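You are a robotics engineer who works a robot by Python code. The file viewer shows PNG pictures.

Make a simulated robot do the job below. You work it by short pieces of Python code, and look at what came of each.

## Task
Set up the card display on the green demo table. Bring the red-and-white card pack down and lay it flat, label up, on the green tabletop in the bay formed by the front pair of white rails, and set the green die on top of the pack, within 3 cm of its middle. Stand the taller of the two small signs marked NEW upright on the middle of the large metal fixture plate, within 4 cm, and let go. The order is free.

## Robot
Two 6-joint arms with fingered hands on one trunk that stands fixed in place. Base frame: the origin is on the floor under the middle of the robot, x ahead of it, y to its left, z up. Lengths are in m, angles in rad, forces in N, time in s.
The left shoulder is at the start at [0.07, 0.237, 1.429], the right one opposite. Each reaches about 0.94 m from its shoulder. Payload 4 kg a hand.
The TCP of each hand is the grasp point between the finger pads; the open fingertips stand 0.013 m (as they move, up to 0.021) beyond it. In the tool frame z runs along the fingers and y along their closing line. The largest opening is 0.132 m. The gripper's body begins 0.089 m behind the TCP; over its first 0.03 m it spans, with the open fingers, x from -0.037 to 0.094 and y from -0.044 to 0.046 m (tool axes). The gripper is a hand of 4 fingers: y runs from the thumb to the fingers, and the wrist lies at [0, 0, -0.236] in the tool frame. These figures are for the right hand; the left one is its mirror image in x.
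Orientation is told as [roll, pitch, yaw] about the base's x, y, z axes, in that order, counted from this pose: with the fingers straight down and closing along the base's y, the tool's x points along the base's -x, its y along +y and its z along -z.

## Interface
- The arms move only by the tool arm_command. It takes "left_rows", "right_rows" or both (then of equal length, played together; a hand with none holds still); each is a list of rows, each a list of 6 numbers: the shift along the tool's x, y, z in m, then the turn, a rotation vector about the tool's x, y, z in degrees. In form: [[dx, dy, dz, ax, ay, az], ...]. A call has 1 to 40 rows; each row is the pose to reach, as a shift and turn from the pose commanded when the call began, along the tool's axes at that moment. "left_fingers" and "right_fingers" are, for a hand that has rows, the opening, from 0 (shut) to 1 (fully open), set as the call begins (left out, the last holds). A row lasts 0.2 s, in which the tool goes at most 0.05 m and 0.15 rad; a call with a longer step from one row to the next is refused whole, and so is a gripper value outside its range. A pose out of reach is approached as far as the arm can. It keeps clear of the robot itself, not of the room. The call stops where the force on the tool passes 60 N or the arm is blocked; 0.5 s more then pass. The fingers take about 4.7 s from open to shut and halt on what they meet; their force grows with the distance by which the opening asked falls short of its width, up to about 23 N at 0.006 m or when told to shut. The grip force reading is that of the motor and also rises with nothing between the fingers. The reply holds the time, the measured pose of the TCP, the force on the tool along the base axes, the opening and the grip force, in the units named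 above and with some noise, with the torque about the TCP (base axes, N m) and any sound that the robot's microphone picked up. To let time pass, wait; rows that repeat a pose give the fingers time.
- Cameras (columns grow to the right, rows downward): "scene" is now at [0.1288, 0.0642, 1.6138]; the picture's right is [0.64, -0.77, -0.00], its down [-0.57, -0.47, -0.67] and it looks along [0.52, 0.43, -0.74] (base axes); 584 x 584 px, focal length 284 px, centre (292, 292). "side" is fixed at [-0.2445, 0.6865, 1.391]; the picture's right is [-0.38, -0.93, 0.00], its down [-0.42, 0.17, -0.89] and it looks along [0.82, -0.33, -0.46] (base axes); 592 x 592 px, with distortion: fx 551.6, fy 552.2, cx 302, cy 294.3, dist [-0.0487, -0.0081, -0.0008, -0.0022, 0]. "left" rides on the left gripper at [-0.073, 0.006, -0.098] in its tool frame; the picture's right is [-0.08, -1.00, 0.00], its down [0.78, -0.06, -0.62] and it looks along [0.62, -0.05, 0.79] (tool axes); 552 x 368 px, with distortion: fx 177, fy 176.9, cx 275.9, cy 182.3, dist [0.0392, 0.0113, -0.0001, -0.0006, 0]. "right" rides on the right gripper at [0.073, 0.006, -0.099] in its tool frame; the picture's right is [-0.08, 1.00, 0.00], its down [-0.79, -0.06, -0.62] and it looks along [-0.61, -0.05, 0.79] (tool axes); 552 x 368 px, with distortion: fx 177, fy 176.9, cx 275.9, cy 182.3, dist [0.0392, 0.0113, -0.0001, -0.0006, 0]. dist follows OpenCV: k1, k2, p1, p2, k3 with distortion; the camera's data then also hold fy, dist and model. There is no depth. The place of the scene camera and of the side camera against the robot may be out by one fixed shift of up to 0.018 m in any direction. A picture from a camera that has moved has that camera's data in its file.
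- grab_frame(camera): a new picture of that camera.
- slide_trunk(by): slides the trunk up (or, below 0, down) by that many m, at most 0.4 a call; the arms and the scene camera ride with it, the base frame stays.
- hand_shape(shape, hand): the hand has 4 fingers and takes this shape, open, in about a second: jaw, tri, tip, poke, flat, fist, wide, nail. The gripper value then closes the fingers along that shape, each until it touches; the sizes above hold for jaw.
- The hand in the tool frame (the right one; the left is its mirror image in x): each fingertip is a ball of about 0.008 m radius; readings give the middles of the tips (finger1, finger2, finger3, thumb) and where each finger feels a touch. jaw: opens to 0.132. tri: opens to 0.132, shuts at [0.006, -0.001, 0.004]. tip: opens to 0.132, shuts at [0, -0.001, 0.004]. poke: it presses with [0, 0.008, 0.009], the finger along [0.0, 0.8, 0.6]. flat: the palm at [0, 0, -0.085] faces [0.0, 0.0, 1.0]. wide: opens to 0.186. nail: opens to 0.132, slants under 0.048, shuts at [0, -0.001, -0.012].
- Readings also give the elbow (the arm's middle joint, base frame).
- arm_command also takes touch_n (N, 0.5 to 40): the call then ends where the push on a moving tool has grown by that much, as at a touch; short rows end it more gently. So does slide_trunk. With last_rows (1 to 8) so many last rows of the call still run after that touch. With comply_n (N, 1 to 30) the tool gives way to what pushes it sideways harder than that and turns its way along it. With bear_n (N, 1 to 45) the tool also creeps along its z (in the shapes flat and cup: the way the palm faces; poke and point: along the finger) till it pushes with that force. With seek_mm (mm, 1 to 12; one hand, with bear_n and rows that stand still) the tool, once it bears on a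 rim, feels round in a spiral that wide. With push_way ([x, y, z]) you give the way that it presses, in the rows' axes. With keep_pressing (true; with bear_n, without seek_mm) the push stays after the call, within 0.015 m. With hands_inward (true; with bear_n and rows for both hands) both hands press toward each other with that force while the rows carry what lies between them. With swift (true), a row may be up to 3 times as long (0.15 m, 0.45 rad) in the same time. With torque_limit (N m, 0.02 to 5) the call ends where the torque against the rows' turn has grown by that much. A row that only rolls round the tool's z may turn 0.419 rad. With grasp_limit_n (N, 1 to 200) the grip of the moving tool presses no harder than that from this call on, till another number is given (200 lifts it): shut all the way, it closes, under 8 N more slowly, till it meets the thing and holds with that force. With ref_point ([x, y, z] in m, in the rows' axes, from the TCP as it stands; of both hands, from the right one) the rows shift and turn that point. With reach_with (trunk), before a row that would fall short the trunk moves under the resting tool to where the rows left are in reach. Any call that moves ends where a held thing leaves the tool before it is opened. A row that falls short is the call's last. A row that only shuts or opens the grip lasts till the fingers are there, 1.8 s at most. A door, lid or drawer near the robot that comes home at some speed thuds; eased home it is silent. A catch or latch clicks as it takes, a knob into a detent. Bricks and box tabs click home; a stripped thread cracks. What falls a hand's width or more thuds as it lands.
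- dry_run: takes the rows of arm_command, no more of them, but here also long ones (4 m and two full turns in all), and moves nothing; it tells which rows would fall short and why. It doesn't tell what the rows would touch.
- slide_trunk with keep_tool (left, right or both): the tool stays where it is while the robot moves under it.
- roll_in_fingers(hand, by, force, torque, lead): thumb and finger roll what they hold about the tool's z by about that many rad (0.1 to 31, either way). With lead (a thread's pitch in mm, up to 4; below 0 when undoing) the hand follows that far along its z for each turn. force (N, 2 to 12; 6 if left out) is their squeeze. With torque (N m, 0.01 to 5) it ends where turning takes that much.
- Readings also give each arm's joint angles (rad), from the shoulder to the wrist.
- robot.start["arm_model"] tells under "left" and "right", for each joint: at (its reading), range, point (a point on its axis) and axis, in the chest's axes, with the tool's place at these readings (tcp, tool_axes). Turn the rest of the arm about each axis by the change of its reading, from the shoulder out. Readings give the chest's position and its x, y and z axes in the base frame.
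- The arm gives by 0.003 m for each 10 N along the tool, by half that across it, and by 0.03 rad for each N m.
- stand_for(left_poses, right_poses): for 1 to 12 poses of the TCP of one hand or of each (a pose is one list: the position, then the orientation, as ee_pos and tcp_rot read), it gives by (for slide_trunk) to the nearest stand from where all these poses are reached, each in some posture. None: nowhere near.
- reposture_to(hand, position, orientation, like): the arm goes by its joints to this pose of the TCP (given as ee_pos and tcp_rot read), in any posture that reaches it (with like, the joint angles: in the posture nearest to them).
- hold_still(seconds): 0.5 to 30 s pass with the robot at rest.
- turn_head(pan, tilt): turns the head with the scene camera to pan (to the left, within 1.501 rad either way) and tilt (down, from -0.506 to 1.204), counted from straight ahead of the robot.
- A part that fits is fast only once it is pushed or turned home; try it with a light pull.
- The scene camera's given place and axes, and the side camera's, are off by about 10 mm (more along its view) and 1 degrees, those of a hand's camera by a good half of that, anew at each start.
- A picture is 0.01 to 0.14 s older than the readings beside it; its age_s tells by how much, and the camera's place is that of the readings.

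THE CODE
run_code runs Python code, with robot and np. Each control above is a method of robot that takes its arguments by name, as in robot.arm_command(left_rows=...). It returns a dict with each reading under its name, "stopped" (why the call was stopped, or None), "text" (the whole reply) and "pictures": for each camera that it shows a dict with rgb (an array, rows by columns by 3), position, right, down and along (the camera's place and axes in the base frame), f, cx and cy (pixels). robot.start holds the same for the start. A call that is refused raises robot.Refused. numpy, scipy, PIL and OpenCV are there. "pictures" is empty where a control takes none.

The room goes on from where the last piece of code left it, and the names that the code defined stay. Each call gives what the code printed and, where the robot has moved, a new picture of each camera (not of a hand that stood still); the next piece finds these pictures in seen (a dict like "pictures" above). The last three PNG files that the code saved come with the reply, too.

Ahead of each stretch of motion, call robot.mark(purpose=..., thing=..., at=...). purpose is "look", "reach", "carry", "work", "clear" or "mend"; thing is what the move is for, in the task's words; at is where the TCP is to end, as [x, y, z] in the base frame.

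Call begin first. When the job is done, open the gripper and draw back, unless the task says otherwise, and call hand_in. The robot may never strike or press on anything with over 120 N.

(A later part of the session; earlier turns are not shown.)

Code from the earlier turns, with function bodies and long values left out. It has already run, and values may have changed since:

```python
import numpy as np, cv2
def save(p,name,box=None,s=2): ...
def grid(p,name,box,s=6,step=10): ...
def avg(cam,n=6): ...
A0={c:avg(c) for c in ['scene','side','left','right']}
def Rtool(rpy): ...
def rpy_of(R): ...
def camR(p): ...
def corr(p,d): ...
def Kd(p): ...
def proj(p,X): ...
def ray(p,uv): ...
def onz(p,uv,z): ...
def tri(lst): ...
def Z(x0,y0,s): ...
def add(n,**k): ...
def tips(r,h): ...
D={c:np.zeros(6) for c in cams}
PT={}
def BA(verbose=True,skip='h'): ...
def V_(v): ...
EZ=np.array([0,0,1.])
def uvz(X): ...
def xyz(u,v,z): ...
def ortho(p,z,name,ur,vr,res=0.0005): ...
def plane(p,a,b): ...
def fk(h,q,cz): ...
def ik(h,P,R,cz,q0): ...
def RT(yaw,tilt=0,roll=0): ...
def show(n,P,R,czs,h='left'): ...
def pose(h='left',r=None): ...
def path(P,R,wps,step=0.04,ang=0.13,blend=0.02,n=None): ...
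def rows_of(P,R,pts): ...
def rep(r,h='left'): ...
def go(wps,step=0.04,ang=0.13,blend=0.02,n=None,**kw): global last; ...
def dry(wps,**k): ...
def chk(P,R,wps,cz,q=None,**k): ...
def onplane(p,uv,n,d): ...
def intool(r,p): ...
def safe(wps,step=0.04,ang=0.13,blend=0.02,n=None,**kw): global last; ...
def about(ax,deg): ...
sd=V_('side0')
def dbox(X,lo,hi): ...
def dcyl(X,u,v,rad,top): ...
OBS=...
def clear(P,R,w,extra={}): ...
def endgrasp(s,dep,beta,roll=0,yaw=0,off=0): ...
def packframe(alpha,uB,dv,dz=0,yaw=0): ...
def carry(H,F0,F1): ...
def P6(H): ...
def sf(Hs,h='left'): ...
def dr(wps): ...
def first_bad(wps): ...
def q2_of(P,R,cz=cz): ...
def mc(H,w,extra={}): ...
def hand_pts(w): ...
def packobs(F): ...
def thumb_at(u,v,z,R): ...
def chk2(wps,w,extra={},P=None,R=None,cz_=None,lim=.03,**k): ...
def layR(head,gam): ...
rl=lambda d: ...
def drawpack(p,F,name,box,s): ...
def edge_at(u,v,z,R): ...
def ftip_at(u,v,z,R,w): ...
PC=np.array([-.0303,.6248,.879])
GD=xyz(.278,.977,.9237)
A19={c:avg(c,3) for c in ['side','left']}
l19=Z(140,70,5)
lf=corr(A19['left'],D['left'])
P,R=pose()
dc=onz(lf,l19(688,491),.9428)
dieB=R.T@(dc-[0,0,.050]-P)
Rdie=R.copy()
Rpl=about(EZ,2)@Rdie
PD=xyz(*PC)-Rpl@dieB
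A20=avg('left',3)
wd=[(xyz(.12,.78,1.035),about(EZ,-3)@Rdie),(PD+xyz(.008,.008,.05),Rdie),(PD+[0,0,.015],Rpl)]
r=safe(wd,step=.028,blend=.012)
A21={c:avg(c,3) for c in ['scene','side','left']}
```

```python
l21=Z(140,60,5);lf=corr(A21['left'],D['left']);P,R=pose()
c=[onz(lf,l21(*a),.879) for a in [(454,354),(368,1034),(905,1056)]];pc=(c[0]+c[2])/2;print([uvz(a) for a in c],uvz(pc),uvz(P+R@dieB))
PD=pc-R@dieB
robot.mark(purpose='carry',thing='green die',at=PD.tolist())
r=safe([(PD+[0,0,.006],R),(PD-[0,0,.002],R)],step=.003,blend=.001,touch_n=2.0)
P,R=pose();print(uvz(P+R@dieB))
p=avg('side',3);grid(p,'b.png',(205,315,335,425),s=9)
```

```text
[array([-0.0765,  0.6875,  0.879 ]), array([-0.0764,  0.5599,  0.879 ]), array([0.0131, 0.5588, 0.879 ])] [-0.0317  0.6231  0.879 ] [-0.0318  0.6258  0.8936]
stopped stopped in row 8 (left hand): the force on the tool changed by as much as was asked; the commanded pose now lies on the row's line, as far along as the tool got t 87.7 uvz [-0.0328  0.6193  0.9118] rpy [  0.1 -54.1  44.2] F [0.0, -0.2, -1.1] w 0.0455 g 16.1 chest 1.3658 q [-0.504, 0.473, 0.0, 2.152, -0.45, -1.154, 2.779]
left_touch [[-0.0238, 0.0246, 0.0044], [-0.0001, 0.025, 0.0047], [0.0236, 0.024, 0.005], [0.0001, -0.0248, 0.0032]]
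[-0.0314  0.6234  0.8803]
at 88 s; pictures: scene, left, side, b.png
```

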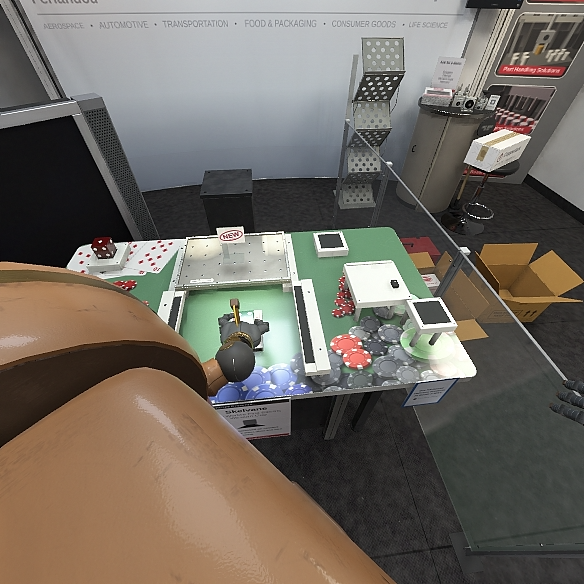

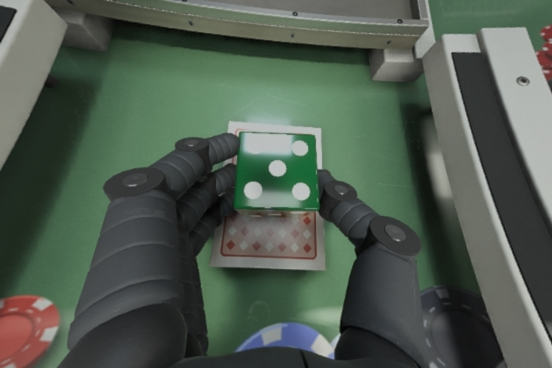

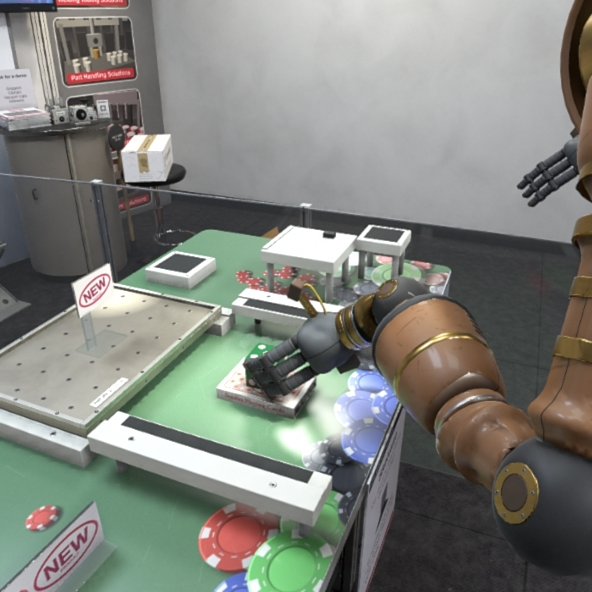

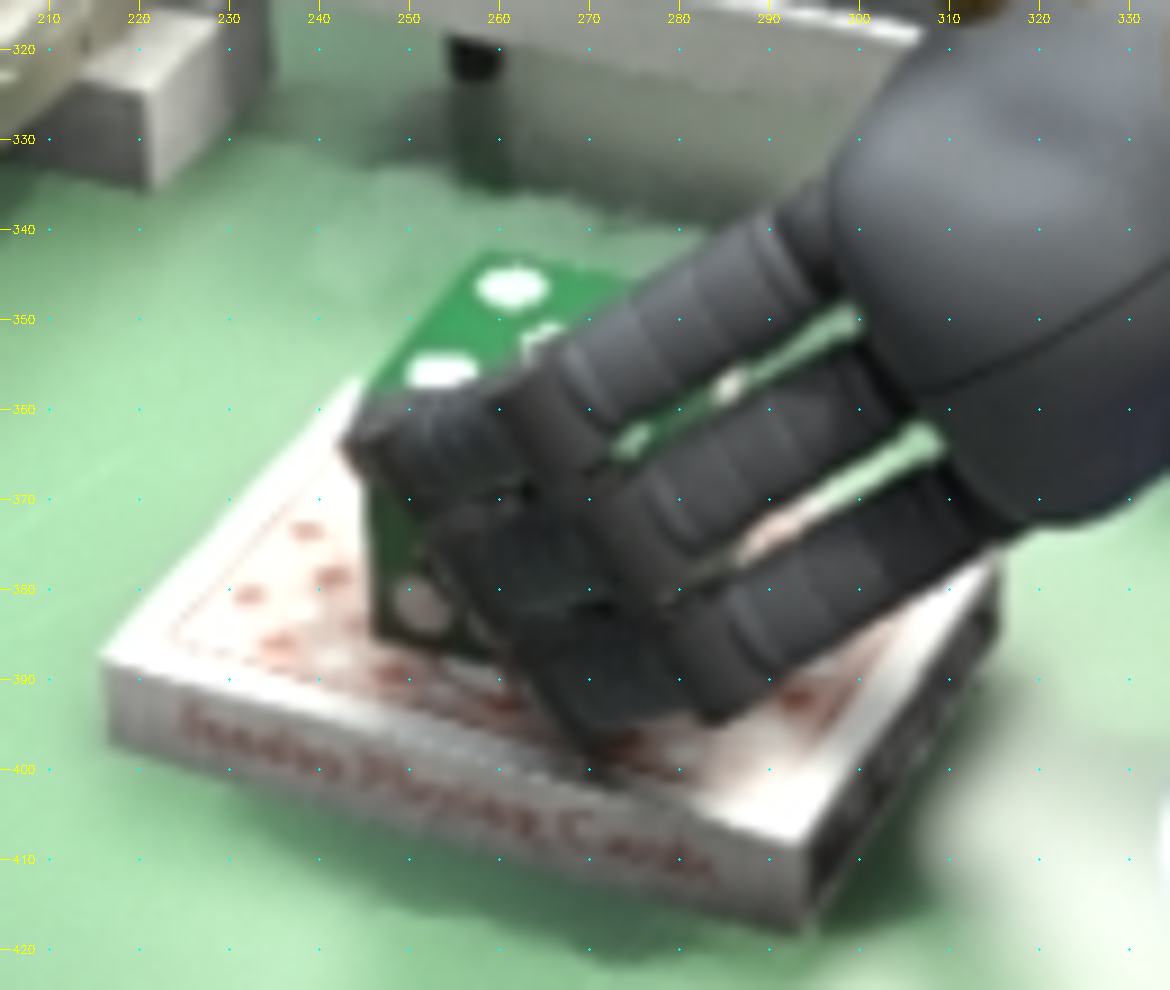

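```python
P,R=pose()
wz=[(P+[0,0,.07],R),(xyz(.12,.62,1.12),RT(25,50))]
print(first_bad(wz));assert first_bad(wz)[0] is None
robot.mark(purpose='clear',thing='green die',at=wz[-1][0].tolist())
last=r=robot.arm_command(left_rows=[[0]*6],left_fingers=0.55);rep(r);print(r.get('left_touch'))
assert r['left_gripper_width']>.06
r=safe(wz,step=.025,ang=.1,blend=.01,left_fingers=1.0)
A22={c:avg(c,4) for c in ['scene','side']}
grid(A22['side'],'a.png',(40,250,340,430),s=4.8)
grid(A22['scene'],'b.png',(160,210,320,370),s=7)
save(np.hstack([A0['side']['rgb'][200:592,0:460],A22['side']['rgb'][200:592,0:460]]),'c.png',s=1.6)
```

```text
(None, '')
stopped None t 89.0 uvz [-0.0327  0.6192  0.9123] rpy [  0.1 -54.3  44.2] F [-0.6, -0.2, 0.2] w 0.0707 g 0.0 chest 1.3659 q [-0.504, 0.473, 0.0, 2.154, -0.45, -1.155, 2.779]
None
stopped None t 92.3 uvz [0.1214 0.6209 1.1198] rpy [ -0.2 -49.8  25.2] F [-0.5, -0.3, 0.0] w 0.1317 g 0.1 chest 1.3659 q [0.08, 0.335, 0.0, 2.419, -0.077, -1.723, 2.079]
at 92 s; pictures: scene, left, side, a.png, b.png, c.png
```

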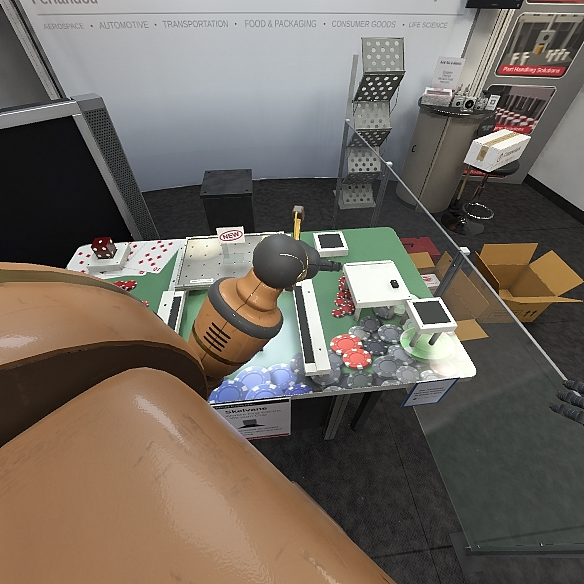

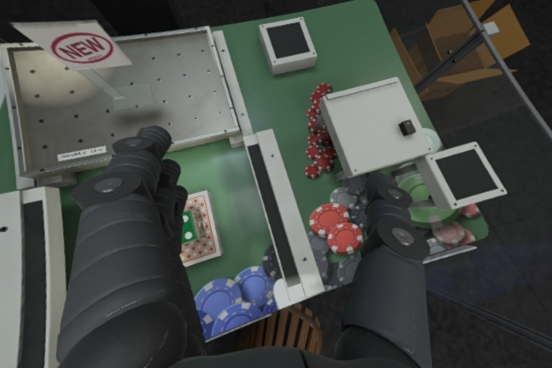

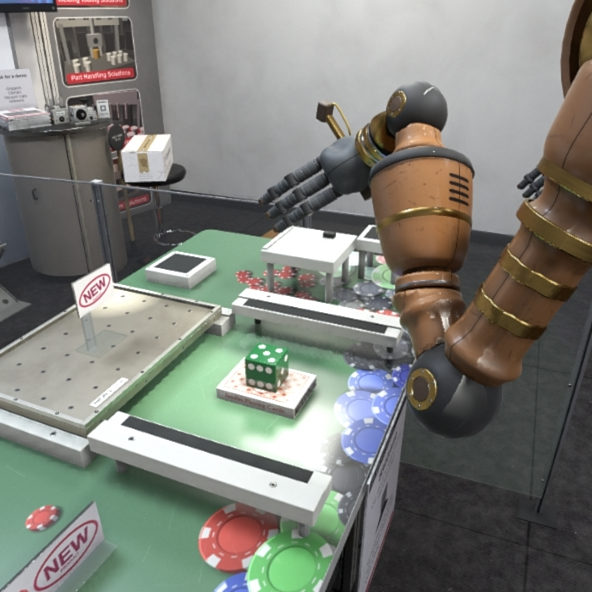

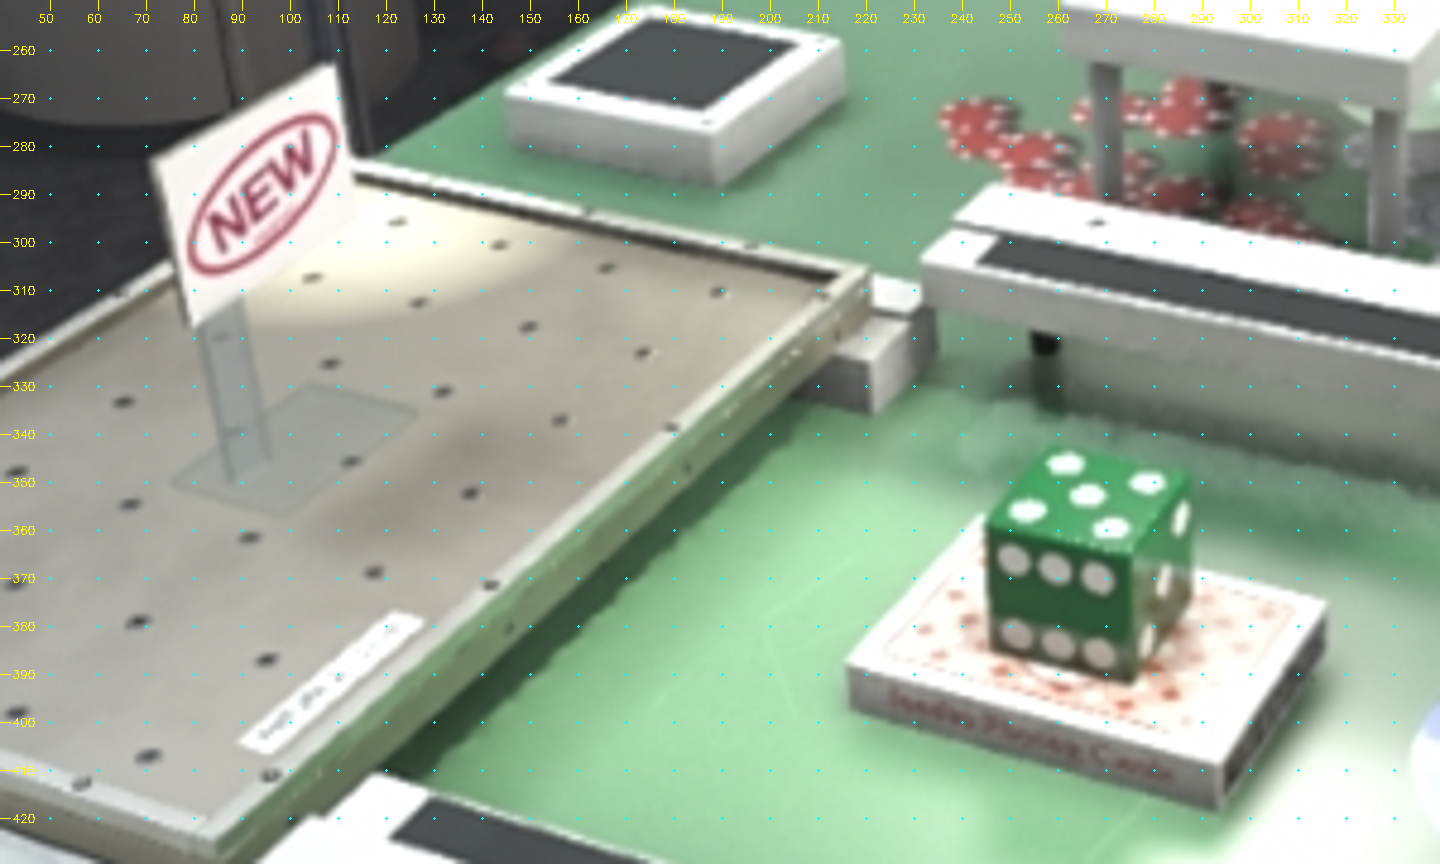

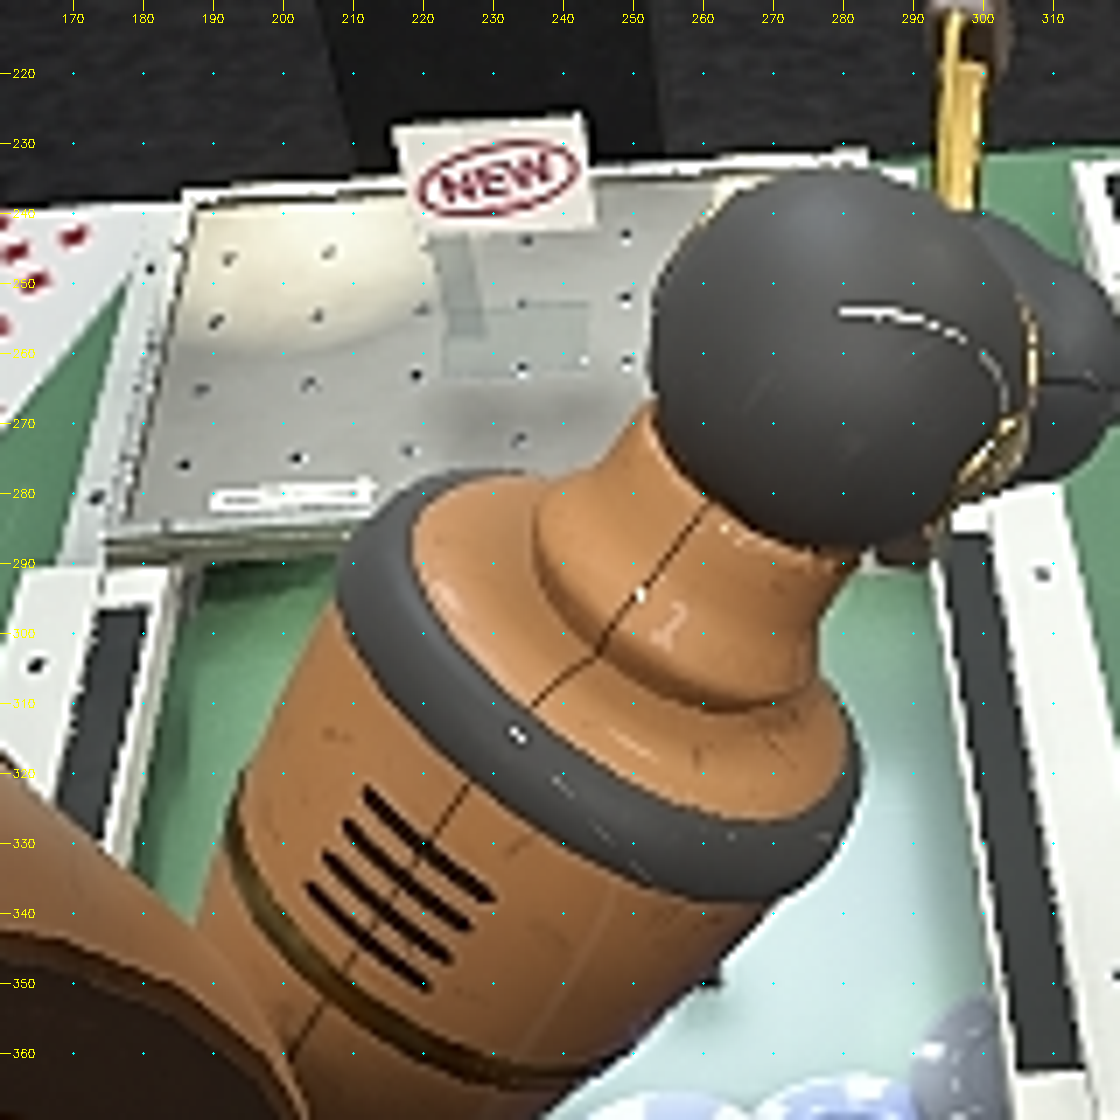

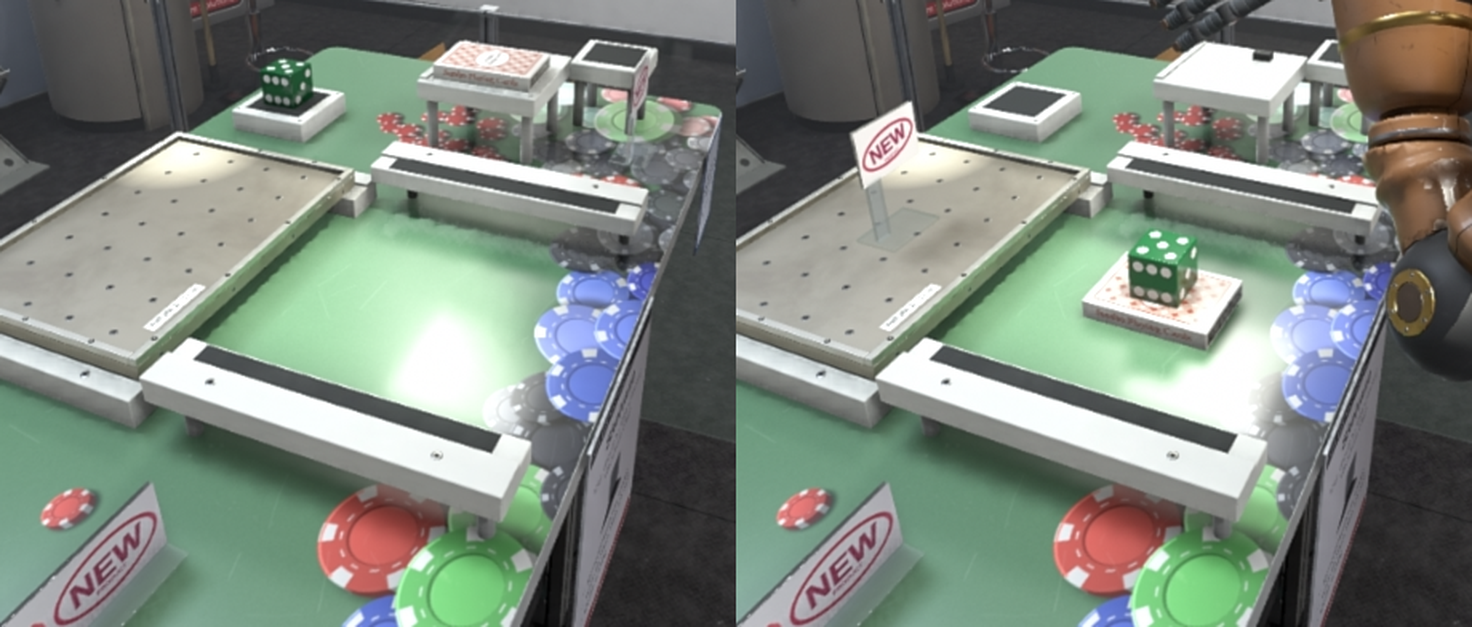

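```python
sf_=Z(40,250,4.8)
pk=(onz(sd,sf_(845,660),.8795)+onz(sd,sf_(1328,602),.8795))/2;di=onz(sd,sf_(1087,495),.9295)
print('pack',uvz(pk),'die',uvz(di),np.linalg.norm((pk-di)[:2]))
sg=np.mean([onz(sd,sf_(*a),.904) for a in [(170,482),(310,382),(419,411),(286,516)]],0);pm=(PT['h13']+PT['h23'])/2
print('sign',uvz(sg),'plate',uvz(pm),np.linalg.norm((sg-pm)[:2]))
```

```text
pack [-0.0312  0.6237  0.8795] die [-0.0291  0.6243  0.9295] 0.0022066538518209487
sign [-0.0697  0.9034  0.904 ] plate [-0.0678  0.908   0.9018] 0.005076586274768154
at 92 s; pictures: none, as the robot has not moved
```

Request:
hand_in()

```text
Handed in.
```

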